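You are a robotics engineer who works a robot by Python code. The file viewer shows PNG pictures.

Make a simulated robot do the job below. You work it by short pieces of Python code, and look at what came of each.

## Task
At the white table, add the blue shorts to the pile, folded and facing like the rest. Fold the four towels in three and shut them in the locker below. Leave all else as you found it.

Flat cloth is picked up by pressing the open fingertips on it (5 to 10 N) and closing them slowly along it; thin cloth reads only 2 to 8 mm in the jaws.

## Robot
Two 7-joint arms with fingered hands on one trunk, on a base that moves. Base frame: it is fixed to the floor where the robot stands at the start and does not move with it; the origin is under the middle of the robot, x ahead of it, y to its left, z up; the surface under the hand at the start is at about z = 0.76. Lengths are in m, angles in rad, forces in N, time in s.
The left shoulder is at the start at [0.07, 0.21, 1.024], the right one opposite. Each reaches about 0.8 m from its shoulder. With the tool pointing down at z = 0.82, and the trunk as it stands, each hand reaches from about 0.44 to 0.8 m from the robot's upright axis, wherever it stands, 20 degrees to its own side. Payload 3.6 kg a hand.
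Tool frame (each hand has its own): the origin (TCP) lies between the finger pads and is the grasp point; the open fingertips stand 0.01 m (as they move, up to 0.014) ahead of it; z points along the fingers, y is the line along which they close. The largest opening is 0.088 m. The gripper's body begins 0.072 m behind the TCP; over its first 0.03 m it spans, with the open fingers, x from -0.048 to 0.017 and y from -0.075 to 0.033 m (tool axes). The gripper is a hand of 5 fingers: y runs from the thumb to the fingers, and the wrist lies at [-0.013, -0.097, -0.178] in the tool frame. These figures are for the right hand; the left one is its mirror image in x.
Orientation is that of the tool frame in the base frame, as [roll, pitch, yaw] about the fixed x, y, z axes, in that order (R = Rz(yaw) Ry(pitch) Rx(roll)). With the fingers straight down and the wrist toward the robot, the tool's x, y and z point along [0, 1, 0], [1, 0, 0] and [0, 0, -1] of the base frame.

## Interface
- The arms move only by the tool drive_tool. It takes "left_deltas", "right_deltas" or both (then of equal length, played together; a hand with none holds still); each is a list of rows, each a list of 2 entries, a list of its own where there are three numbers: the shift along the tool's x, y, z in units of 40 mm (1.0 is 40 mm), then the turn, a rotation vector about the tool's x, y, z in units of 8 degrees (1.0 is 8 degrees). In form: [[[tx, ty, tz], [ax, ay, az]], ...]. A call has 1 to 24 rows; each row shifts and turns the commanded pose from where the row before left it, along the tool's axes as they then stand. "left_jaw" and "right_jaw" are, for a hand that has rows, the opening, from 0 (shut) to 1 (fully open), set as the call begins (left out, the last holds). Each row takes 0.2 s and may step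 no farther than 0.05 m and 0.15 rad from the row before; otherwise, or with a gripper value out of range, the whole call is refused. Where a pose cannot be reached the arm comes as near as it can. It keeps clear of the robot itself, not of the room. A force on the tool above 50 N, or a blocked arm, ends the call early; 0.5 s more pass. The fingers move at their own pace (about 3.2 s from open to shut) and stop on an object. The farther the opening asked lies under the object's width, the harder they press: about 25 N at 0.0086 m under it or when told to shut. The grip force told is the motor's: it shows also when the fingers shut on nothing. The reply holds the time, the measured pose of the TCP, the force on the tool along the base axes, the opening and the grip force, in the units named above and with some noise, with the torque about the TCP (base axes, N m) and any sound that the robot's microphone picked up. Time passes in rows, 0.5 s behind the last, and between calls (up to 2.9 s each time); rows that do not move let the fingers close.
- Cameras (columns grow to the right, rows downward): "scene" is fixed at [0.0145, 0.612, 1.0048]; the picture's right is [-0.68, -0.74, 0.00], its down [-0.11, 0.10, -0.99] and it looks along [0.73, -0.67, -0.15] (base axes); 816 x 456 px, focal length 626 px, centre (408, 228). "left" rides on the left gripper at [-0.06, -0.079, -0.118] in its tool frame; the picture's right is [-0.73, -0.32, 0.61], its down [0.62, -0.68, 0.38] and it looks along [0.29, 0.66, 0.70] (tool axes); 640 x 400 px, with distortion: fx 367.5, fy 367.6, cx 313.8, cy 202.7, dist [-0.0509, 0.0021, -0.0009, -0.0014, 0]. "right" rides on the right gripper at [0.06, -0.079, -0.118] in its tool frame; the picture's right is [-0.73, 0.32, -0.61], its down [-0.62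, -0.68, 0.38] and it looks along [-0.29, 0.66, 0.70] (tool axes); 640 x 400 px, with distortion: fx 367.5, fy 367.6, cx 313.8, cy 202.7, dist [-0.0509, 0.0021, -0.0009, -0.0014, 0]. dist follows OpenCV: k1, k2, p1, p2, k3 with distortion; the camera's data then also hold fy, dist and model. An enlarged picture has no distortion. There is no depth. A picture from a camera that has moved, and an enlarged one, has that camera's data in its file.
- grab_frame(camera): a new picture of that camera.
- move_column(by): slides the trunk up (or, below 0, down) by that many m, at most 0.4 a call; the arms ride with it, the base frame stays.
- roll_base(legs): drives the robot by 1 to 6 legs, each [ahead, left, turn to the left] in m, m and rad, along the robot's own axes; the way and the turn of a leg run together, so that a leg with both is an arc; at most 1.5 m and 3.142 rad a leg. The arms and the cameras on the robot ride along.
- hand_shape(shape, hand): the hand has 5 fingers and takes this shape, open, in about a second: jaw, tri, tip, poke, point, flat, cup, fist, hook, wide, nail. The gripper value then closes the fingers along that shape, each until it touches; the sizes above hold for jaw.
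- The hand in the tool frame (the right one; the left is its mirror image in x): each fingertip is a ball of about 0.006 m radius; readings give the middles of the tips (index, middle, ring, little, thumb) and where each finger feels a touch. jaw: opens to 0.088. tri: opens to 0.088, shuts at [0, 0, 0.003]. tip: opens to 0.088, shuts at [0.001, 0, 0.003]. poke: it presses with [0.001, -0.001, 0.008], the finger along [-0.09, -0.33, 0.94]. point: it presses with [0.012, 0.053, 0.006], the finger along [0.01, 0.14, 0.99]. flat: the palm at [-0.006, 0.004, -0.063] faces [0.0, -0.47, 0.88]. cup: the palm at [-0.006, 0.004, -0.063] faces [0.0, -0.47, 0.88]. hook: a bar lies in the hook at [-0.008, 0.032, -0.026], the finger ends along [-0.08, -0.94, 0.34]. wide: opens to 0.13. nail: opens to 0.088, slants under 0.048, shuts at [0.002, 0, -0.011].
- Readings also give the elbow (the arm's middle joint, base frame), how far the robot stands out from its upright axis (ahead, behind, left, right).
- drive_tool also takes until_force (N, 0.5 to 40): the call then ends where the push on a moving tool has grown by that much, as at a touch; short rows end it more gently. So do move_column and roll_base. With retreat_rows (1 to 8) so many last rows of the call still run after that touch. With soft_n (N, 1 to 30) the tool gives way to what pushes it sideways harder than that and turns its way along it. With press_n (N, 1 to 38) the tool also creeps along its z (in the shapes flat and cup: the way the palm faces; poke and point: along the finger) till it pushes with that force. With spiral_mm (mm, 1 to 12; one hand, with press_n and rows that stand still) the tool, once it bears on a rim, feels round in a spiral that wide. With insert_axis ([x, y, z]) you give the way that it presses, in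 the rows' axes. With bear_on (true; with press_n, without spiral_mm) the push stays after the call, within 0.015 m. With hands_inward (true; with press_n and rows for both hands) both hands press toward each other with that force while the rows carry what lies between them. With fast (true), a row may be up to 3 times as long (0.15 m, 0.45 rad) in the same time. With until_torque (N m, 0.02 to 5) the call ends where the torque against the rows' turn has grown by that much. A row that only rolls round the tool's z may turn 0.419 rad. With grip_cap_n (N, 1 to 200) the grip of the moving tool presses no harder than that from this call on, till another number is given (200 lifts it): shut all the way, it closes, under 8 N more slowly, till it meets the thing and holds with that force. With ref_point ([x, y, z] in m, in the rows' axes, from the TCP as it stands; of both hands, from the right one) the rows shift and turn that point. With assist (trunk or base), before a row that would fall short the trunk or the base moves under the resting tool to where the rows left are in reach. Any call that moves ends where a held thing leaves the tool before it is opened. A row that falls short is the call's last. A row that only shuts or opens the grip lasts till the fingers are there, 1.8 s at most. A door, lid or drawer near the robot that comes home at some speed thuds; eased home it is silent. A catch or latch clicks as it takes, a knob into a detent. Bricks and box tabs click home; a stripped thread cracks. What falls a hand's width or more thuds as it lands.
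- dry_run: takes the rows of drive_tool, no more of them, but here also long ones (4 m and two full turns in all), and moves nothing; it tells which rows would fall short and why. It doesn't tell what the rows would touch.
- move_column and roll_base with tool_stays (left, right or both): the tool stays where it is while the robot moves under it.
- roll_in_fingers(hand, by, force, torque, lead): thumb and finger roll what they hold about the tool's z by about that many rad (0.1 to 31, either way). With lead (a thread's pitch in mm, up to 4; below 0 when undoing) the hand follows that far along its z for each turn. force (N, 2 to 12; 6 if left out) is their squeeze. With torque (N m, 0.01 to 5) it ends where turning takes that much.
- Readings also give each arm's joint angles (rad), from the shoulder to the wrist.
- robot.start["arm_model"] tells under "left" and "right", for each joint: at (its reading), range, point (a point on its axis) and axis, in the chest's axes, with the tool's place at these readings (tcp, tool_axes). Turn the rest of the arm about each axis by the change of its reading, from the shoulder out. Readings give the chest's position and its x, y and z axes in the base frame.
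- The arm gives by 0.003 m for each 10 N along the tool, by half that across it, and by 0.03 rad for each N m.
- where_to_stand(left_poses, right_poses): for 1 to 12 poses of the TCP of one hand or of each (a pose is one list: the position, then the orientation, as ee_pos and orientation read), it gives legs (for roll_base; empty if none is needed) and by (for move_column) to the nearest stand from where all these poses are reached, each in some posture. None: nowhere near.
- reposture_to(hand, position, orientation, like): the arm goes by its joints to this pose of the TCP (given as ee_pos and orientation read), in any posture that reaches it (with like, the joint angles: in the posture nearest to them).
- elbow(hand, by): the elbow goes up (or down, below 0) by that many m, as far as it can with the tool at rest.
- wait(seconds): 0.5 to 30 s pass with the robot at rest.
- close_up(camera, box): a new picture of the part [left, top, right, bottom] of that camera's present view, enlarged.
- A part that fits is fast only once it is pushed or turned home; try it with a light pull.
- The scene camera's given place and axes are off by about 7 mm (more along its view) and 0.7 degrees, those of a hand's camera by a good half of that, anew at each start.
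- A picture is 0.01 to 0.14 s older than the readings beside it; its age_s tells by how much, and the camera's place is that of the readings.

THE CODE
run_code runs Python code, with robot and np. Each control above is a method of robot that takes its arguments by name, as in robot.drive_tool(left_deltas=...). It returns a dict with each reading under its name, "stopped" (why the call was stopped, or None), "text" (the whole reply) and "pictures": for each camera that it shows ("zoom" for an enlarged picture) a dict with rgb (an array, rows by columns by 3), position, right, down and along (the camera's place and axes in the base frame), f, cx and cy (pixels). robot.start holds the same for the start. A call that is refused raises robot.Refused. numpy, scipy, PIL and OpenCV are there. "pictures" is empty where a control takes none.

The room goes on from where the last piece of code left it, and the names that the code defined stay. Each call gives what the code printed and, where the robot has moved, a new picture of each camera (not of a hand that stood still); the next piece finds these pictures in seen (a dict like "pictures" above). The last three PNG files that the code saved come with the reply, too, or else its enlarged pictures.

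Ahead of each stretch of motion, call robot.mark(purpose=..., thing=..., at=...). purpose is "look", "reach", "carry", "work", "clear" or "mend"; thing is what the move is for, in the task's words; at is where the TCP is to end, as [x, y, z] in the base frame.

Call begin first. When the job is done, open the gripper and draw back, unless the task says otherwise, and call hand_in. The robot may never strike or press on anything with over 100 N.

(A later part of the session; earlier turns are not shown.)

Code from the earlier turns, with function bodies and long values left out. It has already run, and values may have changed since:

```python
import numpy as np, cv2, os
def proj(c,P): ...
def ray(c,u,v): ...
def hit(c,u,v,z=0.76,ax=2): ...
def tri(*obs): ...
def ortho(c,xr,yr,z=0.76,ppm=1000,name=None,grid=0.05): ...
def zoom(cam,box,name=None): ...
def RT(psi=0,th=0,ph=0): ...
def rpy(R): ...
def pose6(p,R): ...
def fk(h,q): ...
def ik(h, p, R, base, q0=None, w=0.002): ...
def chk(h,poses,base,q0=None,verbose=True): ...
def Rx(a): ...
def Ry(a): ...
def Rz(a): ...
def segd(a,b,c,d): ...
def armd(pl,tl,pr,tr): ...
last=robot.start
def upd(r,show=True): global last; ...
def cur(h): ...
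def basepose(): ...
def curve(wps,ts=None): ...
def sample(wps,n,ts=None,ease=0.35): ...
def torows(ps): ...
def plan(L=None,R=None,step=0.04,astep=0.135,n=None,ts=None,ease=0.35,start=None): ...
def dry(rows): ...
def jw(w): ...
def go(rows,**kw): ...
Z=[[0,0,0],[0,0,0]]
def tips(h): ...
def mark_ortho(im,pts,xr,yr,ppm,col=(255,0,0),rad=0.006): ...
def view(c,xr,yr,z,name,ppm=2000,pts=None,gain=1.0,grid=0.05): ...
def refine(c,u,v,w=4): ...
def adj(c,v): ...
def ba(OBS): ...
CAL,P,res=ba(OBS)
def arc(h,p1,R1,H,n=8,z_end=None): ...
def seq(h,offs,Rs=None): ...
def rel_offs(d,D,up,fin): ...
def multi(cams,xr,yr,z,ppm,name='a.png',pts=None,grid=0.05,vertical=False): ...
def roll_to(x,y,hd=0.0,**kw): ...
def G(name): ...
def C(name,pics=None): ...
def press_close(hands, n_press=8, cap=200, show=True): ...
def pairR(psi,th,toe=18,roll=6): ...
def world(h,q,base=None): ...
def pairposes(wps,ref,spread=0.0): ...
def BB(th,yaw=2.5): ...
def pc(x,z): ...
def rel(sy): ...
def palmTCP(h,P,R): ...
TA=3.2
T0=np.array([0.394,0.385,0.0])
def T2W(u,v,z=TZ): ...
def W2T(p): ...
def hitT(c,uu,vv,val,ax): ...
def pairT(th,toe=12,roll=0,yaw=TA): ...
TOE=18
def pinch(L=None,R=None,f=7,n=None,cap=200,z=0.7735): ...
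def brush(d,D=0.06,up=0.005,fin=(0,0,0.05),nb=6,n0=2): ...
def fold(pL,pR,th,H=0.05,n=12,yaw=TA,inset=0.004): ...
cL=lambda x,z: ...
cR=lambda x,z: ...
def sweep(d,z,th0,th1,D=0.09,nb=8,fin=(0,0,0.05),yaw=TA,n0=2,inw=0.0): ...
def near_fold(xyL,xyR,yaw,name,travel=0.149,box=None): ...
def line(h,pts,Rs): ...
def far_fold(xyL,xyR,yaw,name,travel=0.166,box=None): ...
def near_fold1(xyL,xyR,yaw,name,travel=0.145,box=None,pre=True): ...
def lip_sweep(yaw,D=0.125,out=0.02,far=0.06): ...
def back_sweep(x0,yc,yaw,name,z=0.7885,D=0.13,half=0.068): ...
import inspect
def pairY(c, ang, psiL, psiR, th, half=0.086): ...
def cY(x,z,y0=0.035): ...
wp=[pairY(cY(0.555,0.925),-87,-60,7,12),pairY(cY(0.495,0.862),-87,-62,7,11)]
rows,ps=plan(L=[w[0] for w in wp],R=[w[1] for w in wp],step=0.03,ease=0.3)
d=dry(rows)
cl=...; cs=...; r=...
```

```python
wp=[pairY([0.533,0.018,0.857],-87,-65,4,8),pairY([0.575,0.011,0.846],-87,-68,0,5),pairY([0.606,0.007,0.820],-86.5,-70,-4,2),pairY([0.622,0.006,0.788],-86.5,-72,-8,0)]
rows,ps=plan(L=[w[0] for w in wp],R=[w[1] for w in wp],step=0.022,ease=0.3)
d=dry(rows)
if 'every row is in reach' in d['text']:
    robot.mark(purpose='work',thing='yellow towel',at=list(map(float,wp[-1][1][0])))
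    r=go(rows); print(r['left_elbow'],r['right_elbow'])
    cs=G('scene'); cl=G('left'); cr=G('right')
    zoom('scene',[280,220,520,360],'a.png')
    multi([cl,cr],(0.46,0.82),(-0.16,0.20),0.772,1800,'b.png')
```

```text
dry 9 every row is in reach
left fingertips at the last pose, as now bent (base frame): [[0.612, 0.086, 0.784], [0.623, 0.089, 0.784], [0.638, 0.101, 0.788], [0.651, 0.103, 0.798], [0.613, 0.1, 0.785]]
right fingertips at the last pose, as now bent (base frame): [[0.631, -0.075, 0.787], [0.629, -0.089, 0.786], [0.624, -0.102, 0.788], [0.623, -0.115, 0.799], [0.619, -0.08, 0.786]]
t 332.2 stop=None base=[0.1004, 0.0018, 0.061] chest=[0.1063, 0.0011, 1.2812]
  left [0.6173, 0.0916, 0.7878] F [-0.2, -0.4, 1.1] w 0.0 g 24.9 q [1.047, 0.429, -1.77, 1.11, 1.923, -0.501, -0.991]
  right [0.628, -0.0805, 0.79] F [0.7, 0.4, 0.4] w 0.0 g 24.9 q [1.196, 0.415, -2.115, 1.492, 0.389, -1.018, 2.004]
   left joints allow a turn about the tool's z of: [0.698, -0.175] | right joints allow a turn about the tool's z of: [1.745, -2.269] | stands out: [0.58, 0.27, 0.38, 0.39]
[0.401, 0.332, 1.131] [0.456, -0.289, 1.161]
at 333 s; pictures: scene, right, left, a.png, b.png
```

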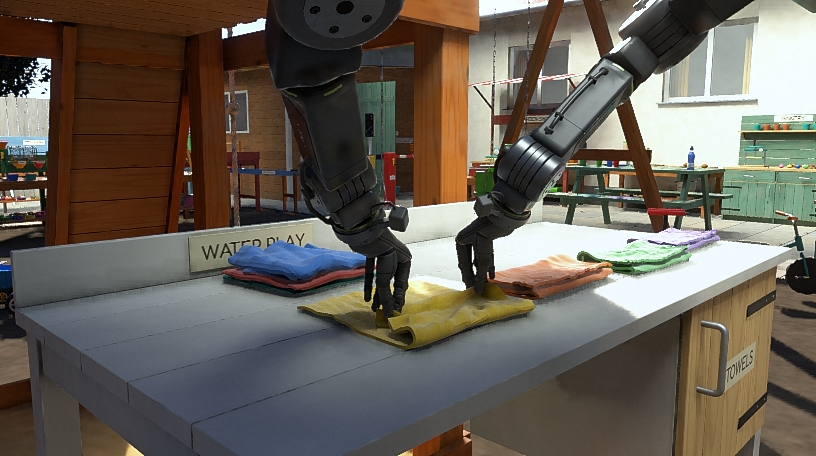

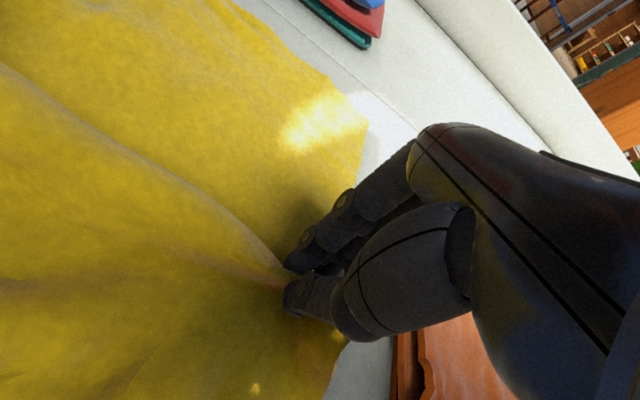

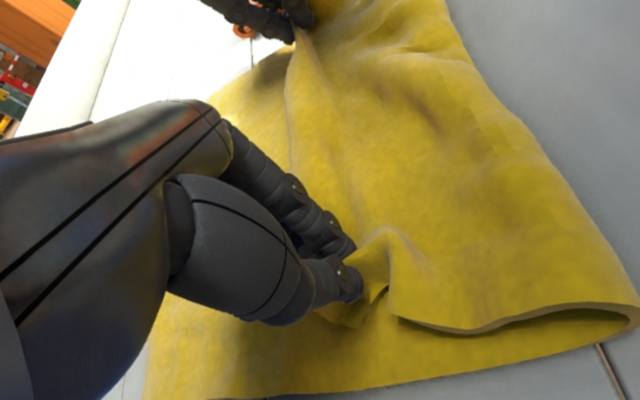

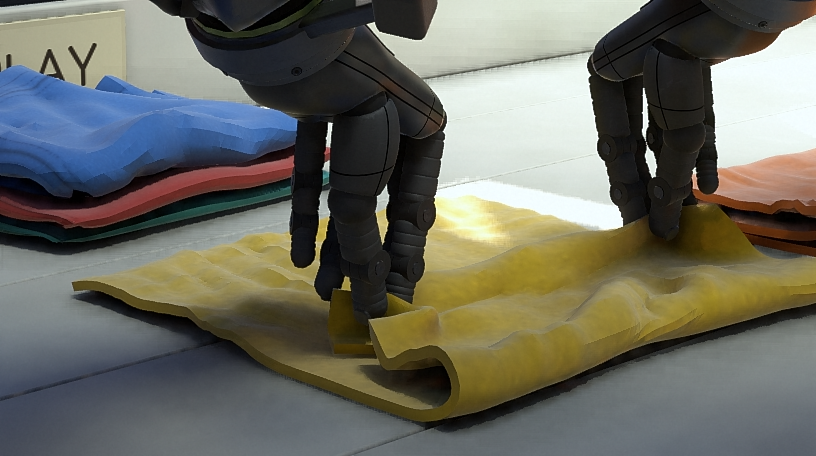

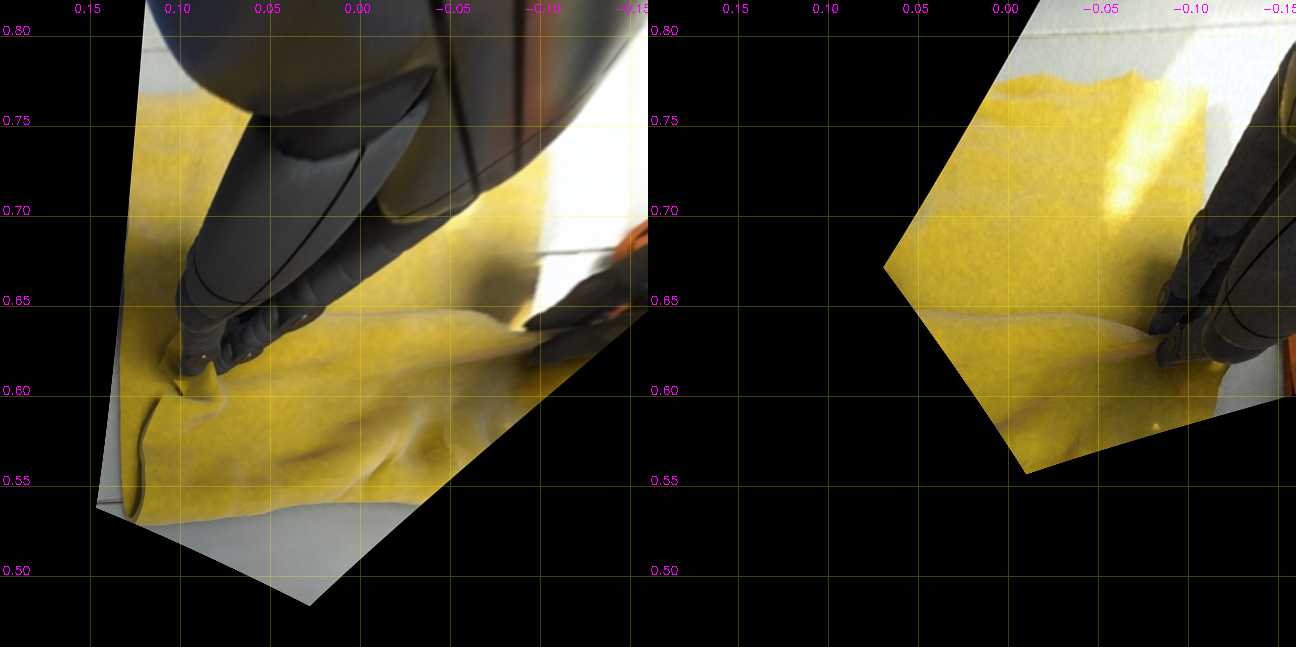

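```python
pl,Rl=cur('left'); pr,Rr=cur('right')
rows,ps=plan(L=[(pl+[0.010,0.002,-0.002],RT(-75)),(pl+[0.017,0.004,-0.007],RT(-78))],R=[(pr+[0.003,0,-0.004],Rr),(pr+[0.005,0,-0.009],Rr)],n=3,ease=0.2)
d=dry(rows)
if 'every row is in reach' in d['text']:
    r=go(rows)
    robot.mark(purpose='clear',thing='yellow towel',at=[0.66,-0.08,0.83])
    r=go({'left_deltas':[Z]*5,'right_deltas':[Z]*5},left_jaw=jw(0.034),right_jaw=jw(0.034))
    zoom('scene',[280,220,520,360],'a.png')
    pl,Rl=cur('left'); pr,Rr=cur('right')
    A,B=pairT(0,TOE,0,3.0)
    rows,ps=plan(L=[(pl+[0.002,0.002,0.022],Rl),(pl+[0.03,0.003,0.055],RT(-55)),([0.725,0.10,0.835],A)],R=[(pr+[0.002,0,0.022],Rr),(pr+[0.03,0,0.055],RT(5)),([0.735,-0.078,0.835],B)],step=0.02,astep=0.13,ts=[0,0.15,0.5,1],ease=0.2)
    d=dry(rows)
    if 'every row is in reach' in d['text']:
        robot.mark(purpose='reach',thing='yellow towel',at=[0.75,-0.08,0.772])
        r=go(rows,left_jaw=jw(0.031),right_jaw=jw(0.031))
        cs=G('scene'); cl=G('left'); cr=G('right')
        zoom('scene',[280,220,520,360],'b.png')
        multi([cl,cr],(0.50,0.86),(-0.16,0.20),0.766,1800,'c.png',pts=np.vstack([tips('left'),tips('right')]))
```

```text
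dry 3 every row is in reach
left fingertips at the last pose, as now bent (base frame): [[0.629, 0.091, 0.777], [0.64, 0.092, 0.777], [0.656, 0.102, 0.781], [0.669, 0.103, 0.791], [0.631, 0.104, 0.778]]
right fingertips at the last pose, as now bent (base frame): [[0.636, -0.075, 0.778], [0.634, -0.089, 0.776], [0.629, -0.102, 0.779], [0.628, -0.115, 0.79], [0.624, -0.079, 0.777]]
t 336.8 stop=None base=[0.1004, 0.0018, 0.061] chest=[0.1061, 0.001, 1.2812]
  left [0.6337, 0.0951, 0.7808] F [-0.6, -1.5, 0.8] w 0.0 g 24.8 q [0.995, 0.333, -1.644, 0.878, 2.021, -0.686, -1.281]
  right [0.6326, -0.0795, 0.7811] F [-0.6, 0.3, 1.3] w 0.0 g 25.2 q [1.175, 0.396, -2.11, 1.438, 0.386, -0.99, 1.997]
   left joints allow a turn about the tool's z of: [0.349, -0.349] | right joints allow a turn about the tool's z of: [1.571, -2.269] | stands out: [0.59, 0.27, 0.35, 0.38]
t 338.6 stop=None base=[0.1004, 0.0018, 0.061] chest=[0.1064, 0.001, 1.2812]
  left [0.6341, 0.0954, 0.7804] F [-0.5, -0.4, 0.8] w 0.0355 g 0.1 q [0.997, 0.333, -1.646, 0.878, 2.019, -0.684, -1.279]
  right [0.6329, -0.08, 0.7808] F [-0.2, -0.4, 0.4] w 0.0332 g 0.0 q [1.175, 0.396, -2.11, 1.438, 0.386, -0.99, 1.997]
   left_mean force: [-0.37, -0.76, 0.93] | right_mean force: [-0.21, -0.13, 0.52] | left joints allow a turn about the tool's z of: [0.349, -0.349] | right joints allow a turn about the tool's z of: [1.571, -2.269] | stands out: [0.59, 0.27, 0.35, 0.38]
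dry 12 every row is in reach
left fingertips at the last pose, as now bent (base frame): [[0.745, 0.09, 0.833], [0.749, 0.103, 0.833], [0.753, 0.117, 0.836], [0.758, 0.129, 0.846], [0.701, 0.107, 0.834]]
right fingertips at the last pose, as now bent (base frame): [[0.755, -0.065, 0.831], [0.76, -0.078, 0.832], [0.765, -0.091, 0.835], [0.772, -0.102, 0.845], [0.713, -0.086, 0.833]]
t 339.6 stop=stopped in row 3 (left hand): the held thing left the tool; the commanded pose is now the measured one base=[0.1004, 0.0018, 0.061] chest=[0.1063, 0.0011, 1.2802]
  left [0.6373, 0.0981, 0.8079] F [0.0, -0.2, 0.0] w 0.0296 g 0.1 q [1.059, 0.412, -1.682, 1.037, 1.963, -0.637, -1.114]
  right [0.6364, -0.08, 0.8075] F [-0.4, 0.0, -0.6] w 0.0311 g 0.0 q [1.251, 0.429, -2.126, 1.527, 0.426, -1.005, 1.969]
   left joints allow a turn about the tool's z of: [0.524, -0.175] | right joints allow a turn about the tool's z of: [1.745, -2.269] | stands out: [0.6, 0.27, 0.38, 0.39] | stopped in row 3 (left hand): the held thing left the tool; the commanded pose is now the measured one
at 340 s; pictures: scene, right, left, a.png, b.png, c.png
```

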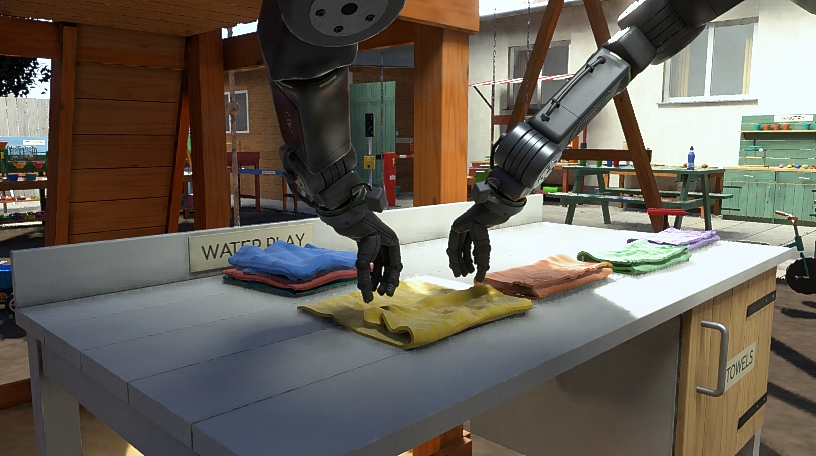

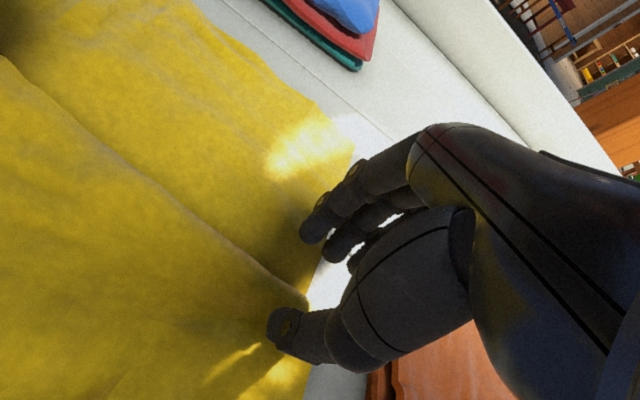

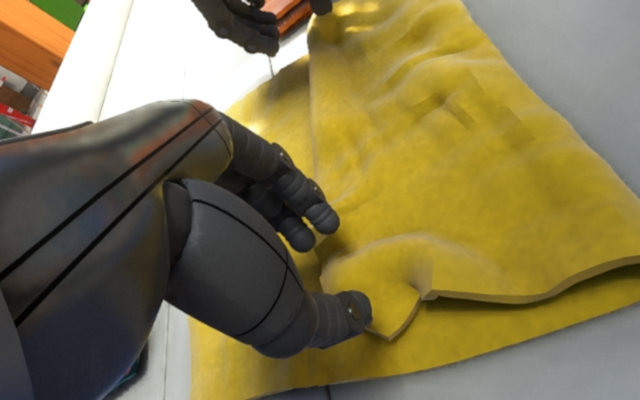

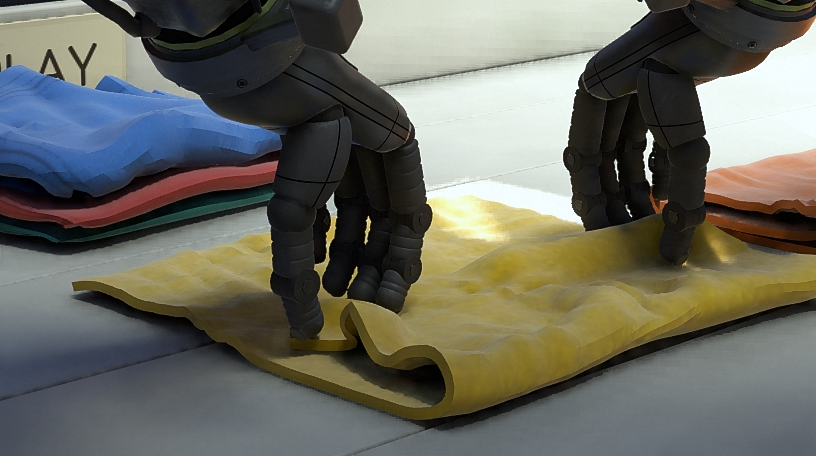

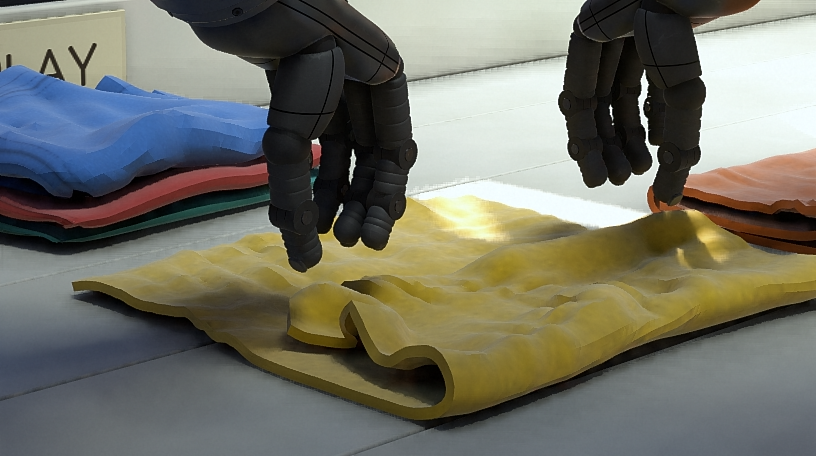

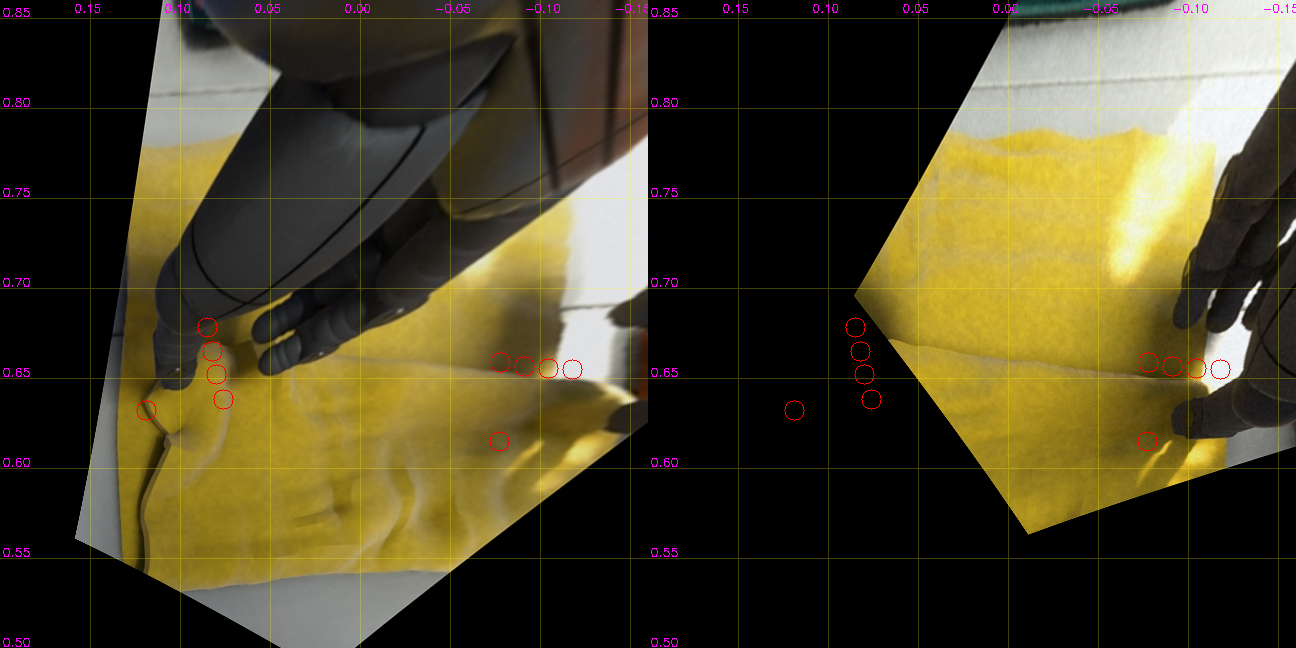

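```python
pl,Rl=cur('left'); pr,Rr=cur('right')
A,B=pairT(0,TOE,0,2.5)
rows,ps=plan(L=[(pl+[0.035,0.002,0.05],RT(-52)),([0.749,0.099,0.885],A)],R=[(pr+[0.035,0,0.05],RT(5)),([0.756,-0.083,0.885],B)],step=0.025,astep=0.135,ease=0.2)
d=dry(rows)
if 'every row is in reach' in d['text']:
    robot.mark(purpose='reach',thing='yellow towel',at=[0.756,-0.083,0.772])
    r=go(rows,left_jaw=jw(0.031),right_jaw=jw(0.031))
    r=upd(robot.move_column(by=-0.08))
    cs=G('scene'); cl=G('left'); cr=G('right')
    zoom('scene',[280,220,520,360],'b.png')
    multi([cl,cr],(0.62,0.86),(-0.16,0.18),0.766,2200,'c.png',pts=np.vstack([tips('left'),tips('right')]))
```

```text
dry 9 every row is in reach
left fingertips at the last pose, as now bent (base frame): [[0.768, 0.089, 0.882], [0.773, 0.102, 0.882], [0.776, 0.115, 0.885], [0.781, 0.128, 0.895], [0.729, 0.105, 0.883]]
right fingertips at the last pose, as now bent (base frame): [[0.774, -0.07, 0.882], [0.779, -0.084, 0.882], [0.785, -0.096, 0.884], [0.79, -0.108, 0.895], [0.735, -0.09, 0.883]]
t 342.1 stop=None base=[0.1004, 0.0018, 0.061] chest=[0.1069, 0.0007, 1.2786]
  left [0.7495, 0.0984, 0.8852] F [-0.3, 0.5, 0.4] w 0.0311 g 0.1 q [1.377, 0.262, -2.018, 1.051, 1.075, -0.527, 0.904]
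  right [0.7568, -0.0825, 0.8849] F [0.0, -0.1, -0.3] w 0.0311 g 0.1 q [1.461, 0.393, -2.164, 1.161, 1.077, -0.436, 0.986]
   left joints allow a turn about the tool's z of: [0.0, -1.222] | right joints allow a turn about the tool's z of: [1.396, 0.0] | stands out: [0.71, 0.27, 0.34, 0.38]
t 343.8 stop=None base=[0.1004, 0.0018, 0.061] chest=[0.1065, 0.0007, 1.1995]
  left [0.7494, 0.0984, 0.806] F [0.4, -0.2, -0.1] w 0.0311 g 0.0 q [1.388, 0.257, -2.039, 1.051, 1.084, -0.517, 0.915]
  right [0.7563, -0.0831, 0.8061] F [0.4, -0.1, -0.1] w 0.0311 g 0.1 q [1.457, 0.398, -2.155, 1.164, 1.072, -0.442, 0.986]
   stands out: [0.71, 0.27, 0.34, 0.39]
at 344 s; pictures: scene, right, left, b.png, c.png
```

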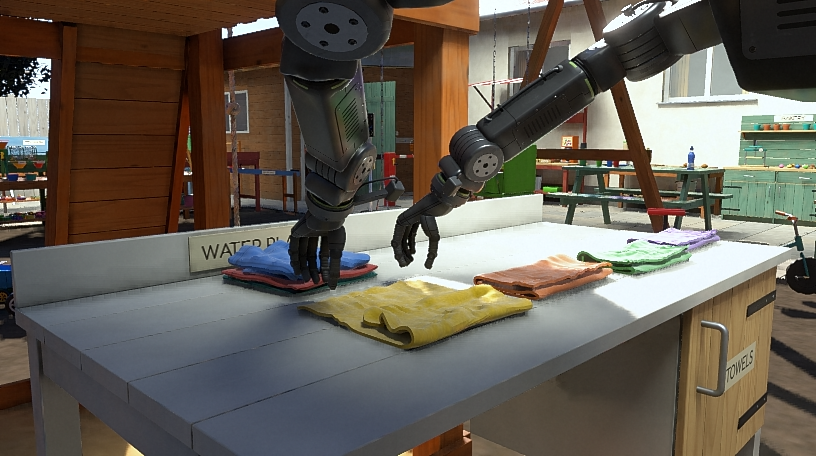

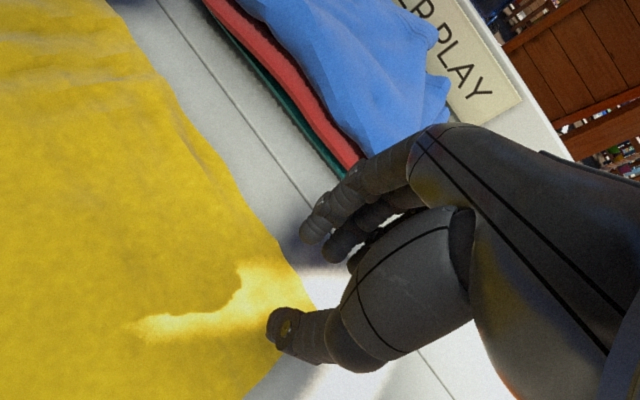

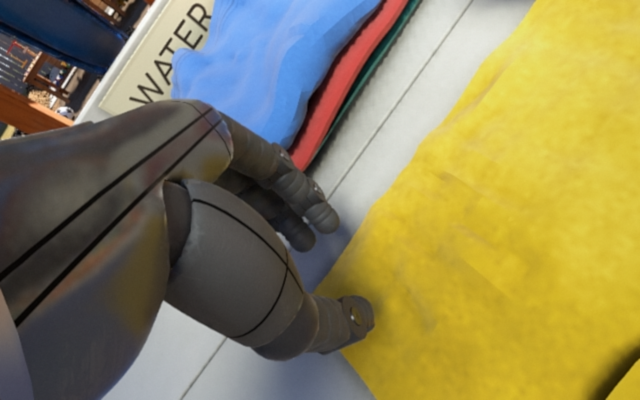

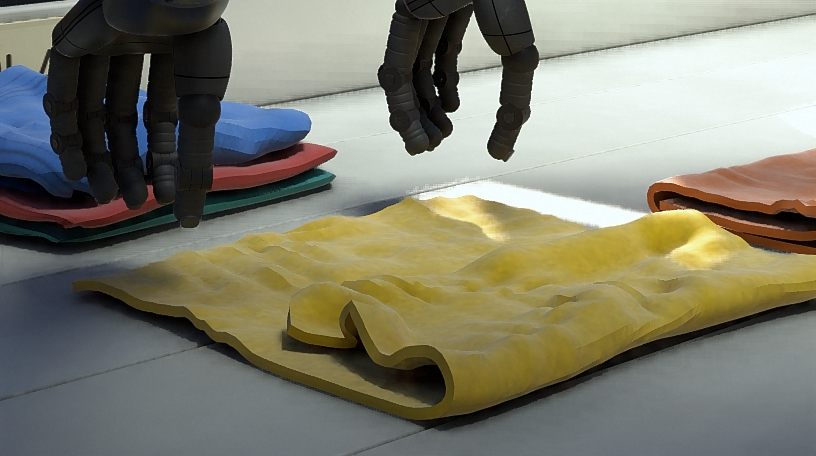

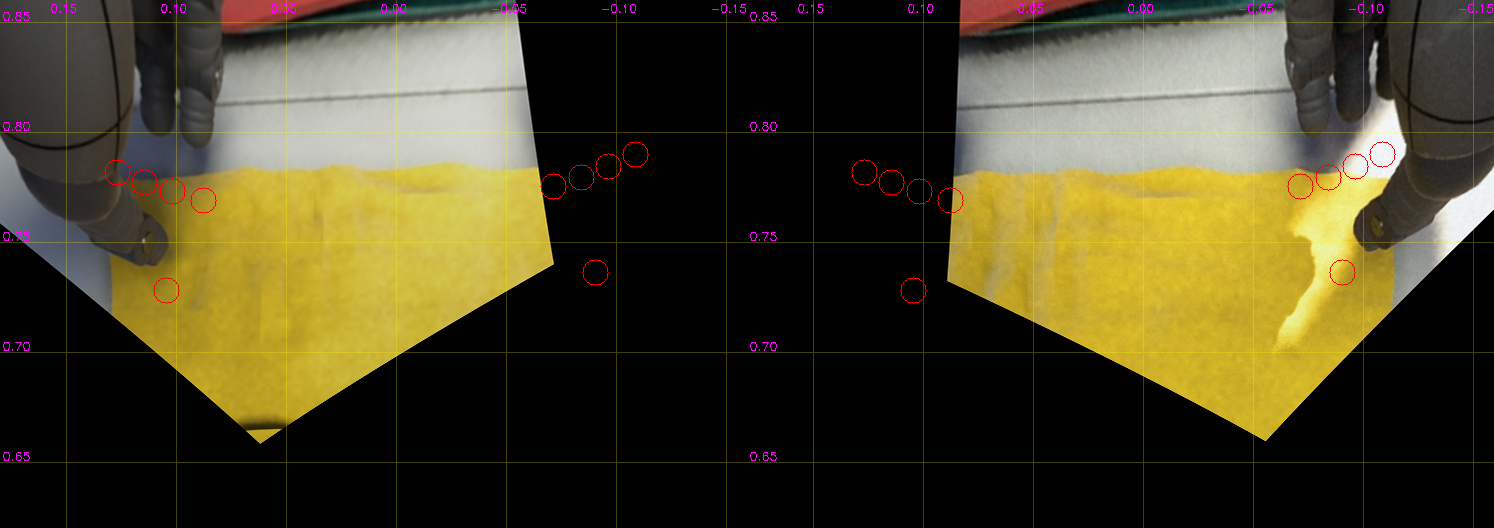

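```python
def gap(h):
    t=np.array(last[h+'_fingertips']); return float(np.min(np.linalg.norm(t[:2]-t[4],axis=1)-0.012))
r=pinch(L=([0.747,0.099],A),R=([0.750,-0.083],B),z=0.7745,n=3,f=8)
zoom('scene',[280,220,520,360],'a.png')
if r and not r['stopped'] and min(gap('left'),gap('right'))>-0.0005:
    yaw=2.5; ax=Rz(yaw)@np.array([1,0,0.])
    pl,_=cur('left'); pr,_=cur('right')
    pL=pl-ax*0.163; pR=pr-ax*0.153; pL[2]=pR[2]=0.804
    robot.mark(purpose='work',thing='yellow towel',at=list(map(float,pR)))
    r=fold(pL,pR,12,H=0.055,yaw=yaw,inset=0.003)
    zoom('scene',[280,220,520,360],'b.png')
    cl=G('left'); cr=G('right'); multi([cl,cr],(0.48,0.76),(-0.16,0.18),0.785,2200,'c.png')
```

```text
t 345.7 stop=None base=[0.1004, 0.0018, 0.061] chest=[0.1029, 0.0006, 1.1996]
  left [0.7468, 0.0993, 0.7724] F [1.2, 1.5, 11.7] w 0.0296 g 0.1 q [1.299, 0.206, -2.03, 0.923, 1.07, -0.468, 0.876]
  right [0.7503, -0.0826, 0.7719] F [1.5, -2.2, 13.6] w 0.03 g 0.1 q [1.361, 0.363, -2.135, 1.07, 1.018, -0.401, 0.998]
   left_mean force: [1.33, 1.14, 11.85] | right_mean force: [1.36, -1.49, 13.43] | left joints allow a turn about the tool's z of: [0.0, -1.047] | right joints allow a turn about the tool's z of: [1.396, 0.0] | stands out: [0.7, 0.27, 0.33, 0.38]
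t 349.5 stop=None base=[0.1004, 0.0018, 0.061] chest=[0.1043, 0.0009, 1.1996]
  left [0.7467, 0.0989, 0.7732] F [-0.5, 0.5, 8.5] w 0.0 g 24.8 q [1.3, 0.211, -2.025, 0.935, 1.068, -0.475, 0.878]
  right [0.7505, -0.0814, 0.7728] F [0.7, 1.5, 7.4] w 0.0 g 25.0 q [1.363, 0.368, -2.129, 1.08, 1.007, -0.401, 1.004]
   left_mean force: [-0.44, -0.3, 7.88] | right_mean force: [0.43, 1.45, 7.65] | left joints allow a turn about the tool's z of: [0.0, -1.047] | right joints allow a turn about the tool's z of: [1.396, 0.0] | stands out: [0.69, 0.27, 0.33, 0.38]
left gap index/middle [0.001 0.005] thumb [-0.001 -0.009  0.003] index [-0.006  0.003  0.004]
right gap index/middle [0.002 0.001] thumb [ 0.    -0.008  0.003] index [0.005 0.005 0.004]
t 352.5 stop=None base=[0.1004, 0.0018, 0.061] chest=[0.1056, 0.0007, 1.1997]
  left [0.5836, 0.0894, 0.8011] F [0.6, -0.2, 1.1] w 0.0 g 25.4 q [1.206, 0.592, -1.969, 1.908, 0.082, -1.037, 1.62]
  right [0.5961, -0.086, 0.8002] F [0.2, -0.2, 0.8] w 0.0 g 25.1 q [1.22, 0.75, -1.995, 1.957, 0.04, -0.972, 1.625]
   left joints allow a turn about the tool's z of: [5.934, -0.524] | right joints allow a turn about the tool's z of: [0.524, -5.76] | stands out: [0.52, 0.27, 0.43, 0.47]
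at 352 s; pictures: scene, right, left, a.png, b.png, c.png
```

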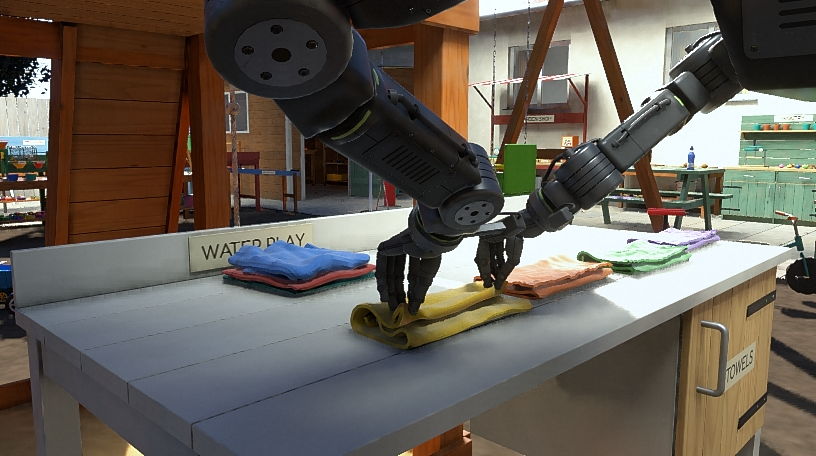

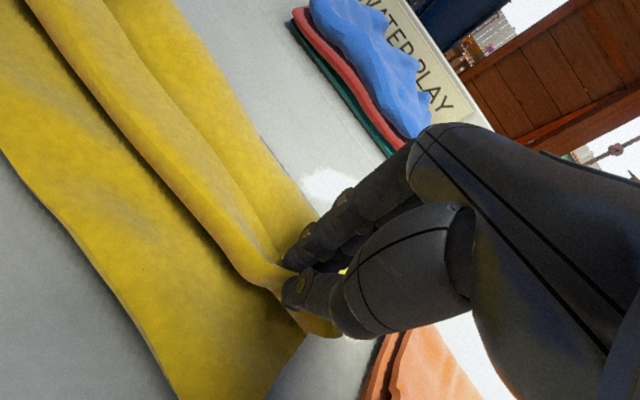

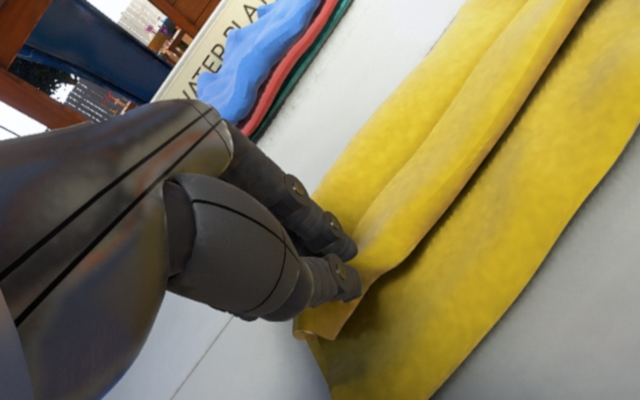

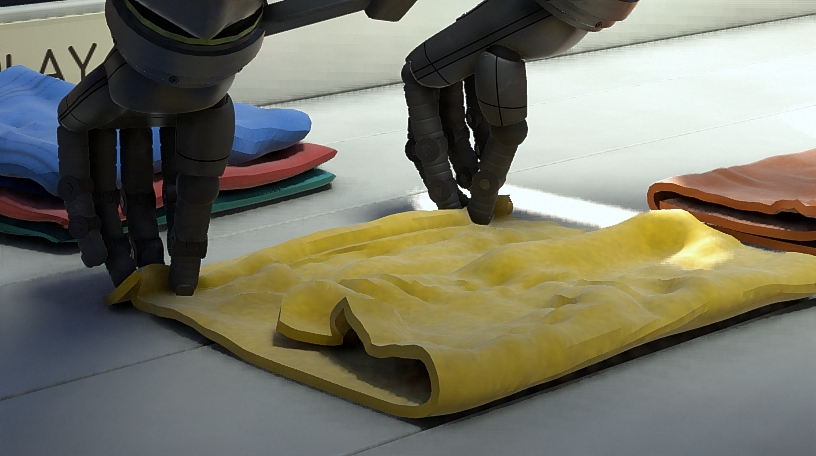

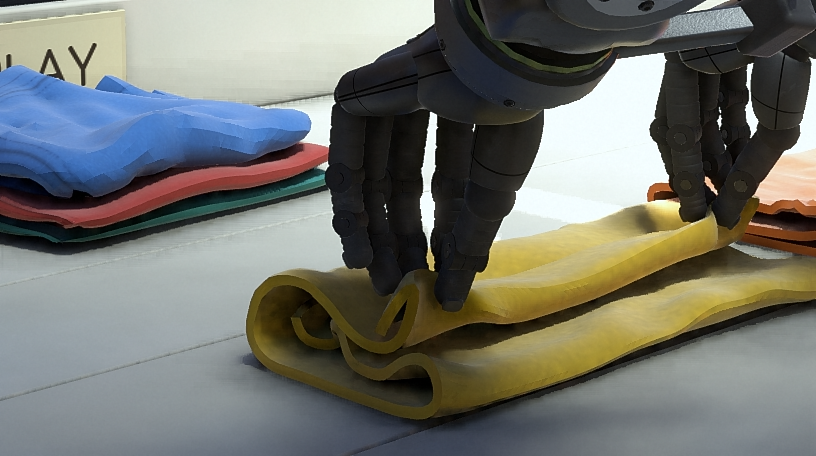

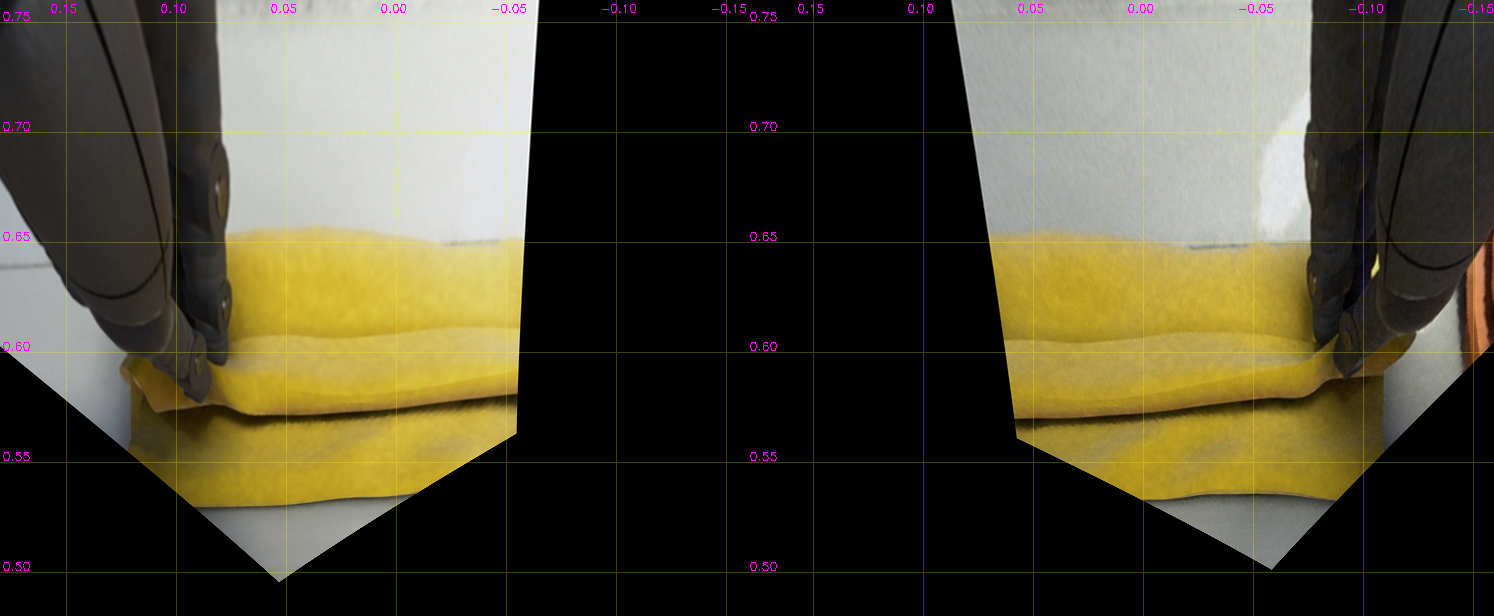

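```python
yaw=2.5; ax=Rz(yaw)@np.array([1,0,0.]); lat=Rz(yaw)@np.array([0,1.,0])
prof=[(0,0,0,12),(0.001,0,0.001,12),(0.006,0,0.003,12),(0.014,0,0.008,11),(0.018,0.002,0.018,9),(0.008,0.006,0.027,6),(-0.015,0.012,0.029,2),(-0.038,0.017,0.024,-2),(-0.049,0.018,0.014,-4)]
rows={h+'_deltas':seq(h,[-ax*a+lat*sg*b+[0,0,c] for a,b,c,t in prof],[pairT(t,TOE,0,yaw)[i] for a,b,c,t in prof]) for h,i,sg in (('left',0,-1),('right',1,1))}
d=dry(rows)
if 'every row is in reach' in d['text']:
    r=go(rows,left_jaw=jw(0.022),right_jaw=jw(0.022))
    zoom('scene',[320,250,540,370],'b.png')
    cl=G('left'); cr=G('right'); multi([cl,cr],(0.48,0.76),(-0.16,0.18),0.792,2200,'c.png',pts=np.vstack([tips('left'),tips('right')]))
```

```text
dry 9 every row is in reach
left fingertips at the last pose, as now bent (base frame): [[0.636, 0.067, 0.811], [0.639, 0.08, 0.811], [0.639, 0.096, 0.815], [0.644, 0.108, 0.825], [0.625, 0.075, 0.813]]
right fingertips at the last pose, as now bent (base frame): [[0.648, -0.059, 0.81], [0.651, -0.071, 0.81], [0.651, -0.088, 0.814], [0.658, -0.098, 0.824], [0.637, -0.069, 0.812]]
t 355.4 stop=None base=[0.1004, 0.0018, 0.061] chest=[0.1062, 0.0007, 1.2005]
  left [0.6337, 0.0738, 0.8145] F [0.1, 0.1, 0.4] w 0.0225 g 0.0 q [1.365, 0.454, -1.948, 1.623, 0.717, -0.834, 1.286]
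  right [0.6452, -0.0663, 0.8142] F [-0.1, -0.2, 0.5] w 0.0233 g 0.1 q [1.417, 0.599, -2.019, 1.684, 0.71, -0.757, 1.293]
   left joints allow a turn about the tool's z of: [0.524, -1.745] | right joints allow a turn about the tool's z of: [1.92, -0.349] | stands out: [0.59, 0.27, 0.39, 0.44]
at 355 s; pictures: scene, right, left, b.png, c.png
```

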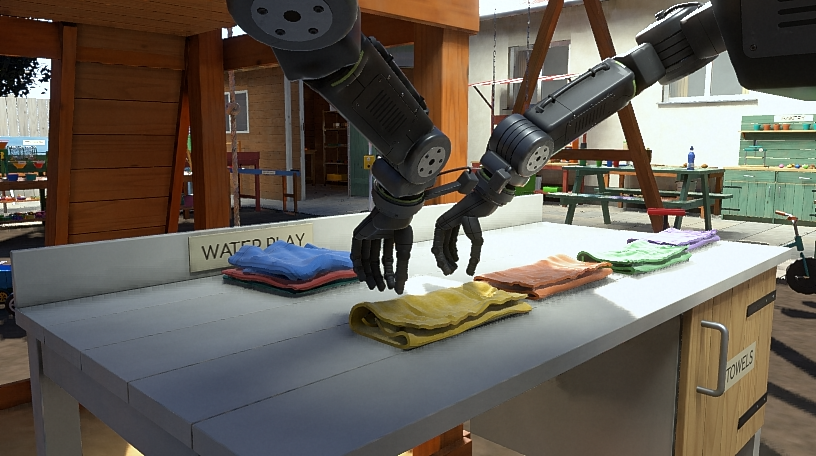

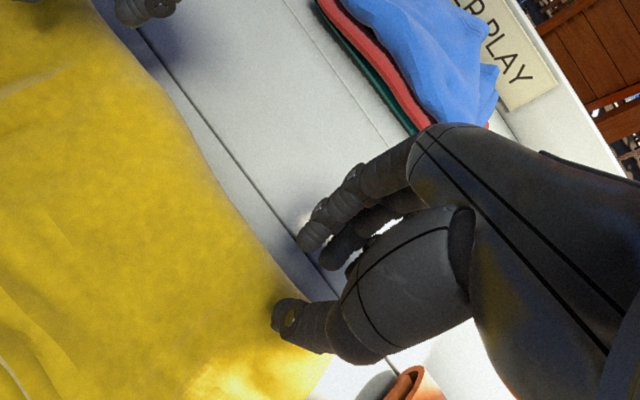

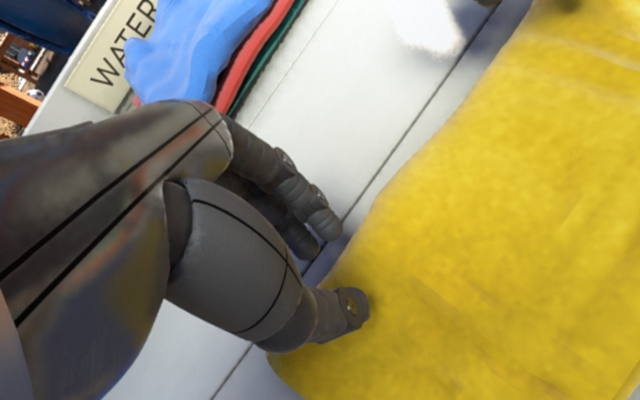

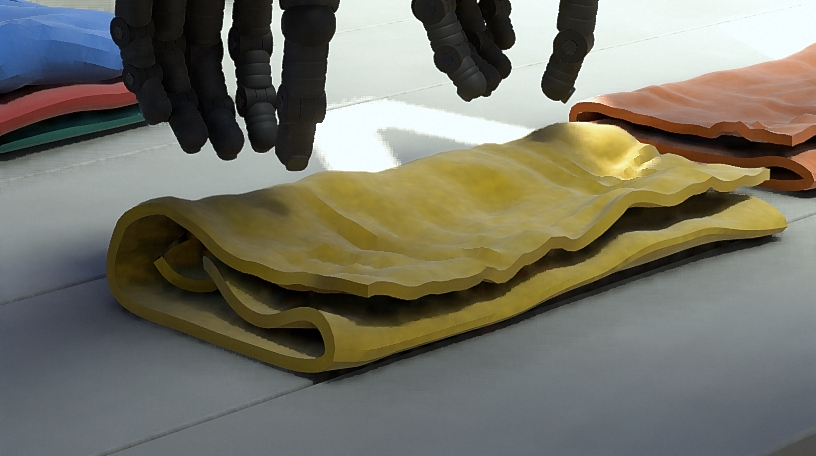

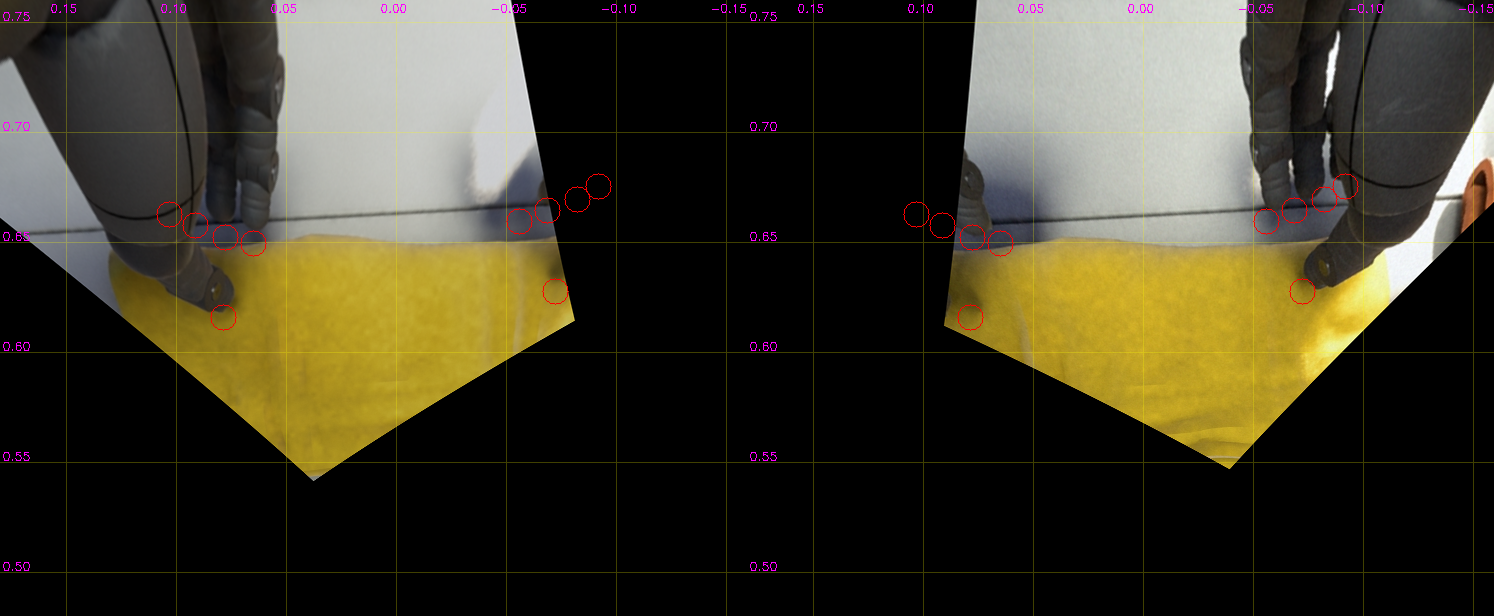

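```python
z1=zoom('scene',[650,270,816,456],'a.png'); z2=zoom('scene',[680,310,760,405],'b.png')
print(z1['rgb'].shape,z2['rgb'].shape)
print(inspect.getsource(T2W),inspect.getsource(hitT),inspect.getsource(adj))
print(CAL)
```

```text
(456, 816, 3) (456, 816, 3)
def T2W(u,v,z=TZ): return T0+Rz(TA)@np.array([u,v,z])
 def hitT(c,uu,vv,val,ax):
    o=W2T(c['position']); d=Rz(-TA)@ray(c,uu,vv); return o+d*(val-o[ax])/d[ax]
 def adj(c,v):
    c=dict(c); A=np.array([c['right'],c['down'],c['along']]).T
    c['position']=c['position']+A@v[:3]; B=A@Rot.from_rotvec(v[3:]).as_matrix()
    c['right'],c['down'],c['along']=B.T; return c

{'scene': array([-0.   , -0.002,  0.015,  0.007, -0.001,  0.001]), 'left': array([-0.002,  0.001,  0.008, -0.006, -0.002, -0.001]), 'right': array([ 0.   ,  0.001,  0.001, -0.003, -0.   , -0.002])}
at 355 s; pictures: a.png, b.png
```

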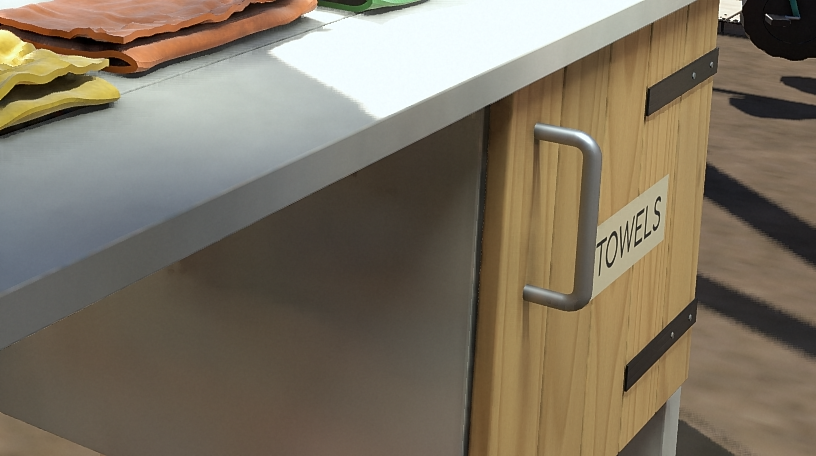

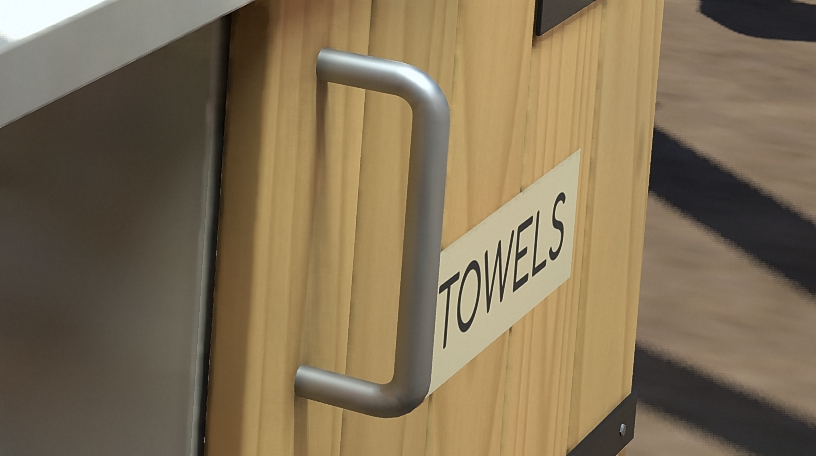

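```python
c1=adj(z1,CAL['scene']) if False else None
def adjz(z,cam):
    # enlarged picture: apply the same correction as to its parent camera
    raw=robot.grab_frame(camera=cam)['pictures'][cam]; a=adj(raw,CAL[cam])
    A=np.array([raw['right'],raw['down'],raw['along']]).T; B=np.array([a['right'],a['down'],a['along']]).T; M=B@np.linalg.inv(A)
    z=dict(z); z['position']=np.array(z['position'])+a['position']-raw['position']
    for k in ('right','down','along'): z[k]=M@np.array(z[k])
    return z
c1=adjz(z1,'scene'); c2=adjz(z2,'scene'); print(T0)
print('table edge top',hitT(c1,380,121,0.761,2),hitT(c1,5,297,0.761,2),'bottom',hitT(c1,380,148,0.0,0))
for u0 in (0.01,0.02,0.03):
    print('door face u',u0)
    top=hitT(c2,320,65,u0,0); bot=hitT(c2,298,382,u0,0); print(' handle roots',top,bot)
    bar=hitT(c2,425,230,top[1],1); print(' bar',bar,'world',T2W(*bar))
    print(' door left edge',hitT(c2,255,230,u0,0),' right edge',hitT(c1,700,230,u0,0),'bottom right',hitT(c1,686,382,u0,0), 'side corner',hitT(c2,215,230,hitT(c2,255,230,u0,0)[1],1))
    print(' world hinge',T2W(*hitT(c1,700,230,u0,0)))
```

```text
[0.394 0.385 0.   ]
table edge top [-0.002 -0.57   0.761] [-0.003 -0.23   0.761] bottom [ 0.    -0.577  0.743]
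door face u 0.01
 handle roots [ 0.01  -0.852  0.691] [ 0.01  -0.851  0.574]
 bar [-0.028 -0.852  0.64 ] world [ 0.413 -0.467  0.64 ]
 door left edge [ 0.01  -0.799  0.644]  right edge [ 0.01  -1.295  0.502] bottom right [ 0.01  -1.291  0.356] side corner [ 0.023 -0.799  0.641]
 world hinge [ 0.476 -0.908  0.502]
door face u 0.02
 handle roots [ 0.02  -0.881  0.683] [ 0.02  -0.881  0.562]
 bar [-0.019 -0.881  0.63 ] world [ 0.424 -0.496  0.63 ]
 door left edge [ 0.02  -0.827  0.634]  right edge [ 0.02  -1.337  0.488] bottom right [ 0.02  -1.333  0.338] side corner [ 0.034 -0.827  0.631]
 world hinge [ 0.489 -0.949  0.488]
door face u 0.03
 handle roots [ 0.03  -0.911  0.674] [ 0.03  -0.911  0.55 ]
 bar [-0.011 -0.911  0.62 ] world [ 0.434 -0.525  0.62 ]
 door left edge [ 0.03  -0.856  0.624]  right edge [ 0.03  -1.379  0.474] bottom right [ 0.03  -1.375  0.32 ] side corner [ 0.044 -0.856  0.621]
 world hinge [ 0.501 -0.99   0.474]
at 355 s; pictures: none, as the robot has not moved
```

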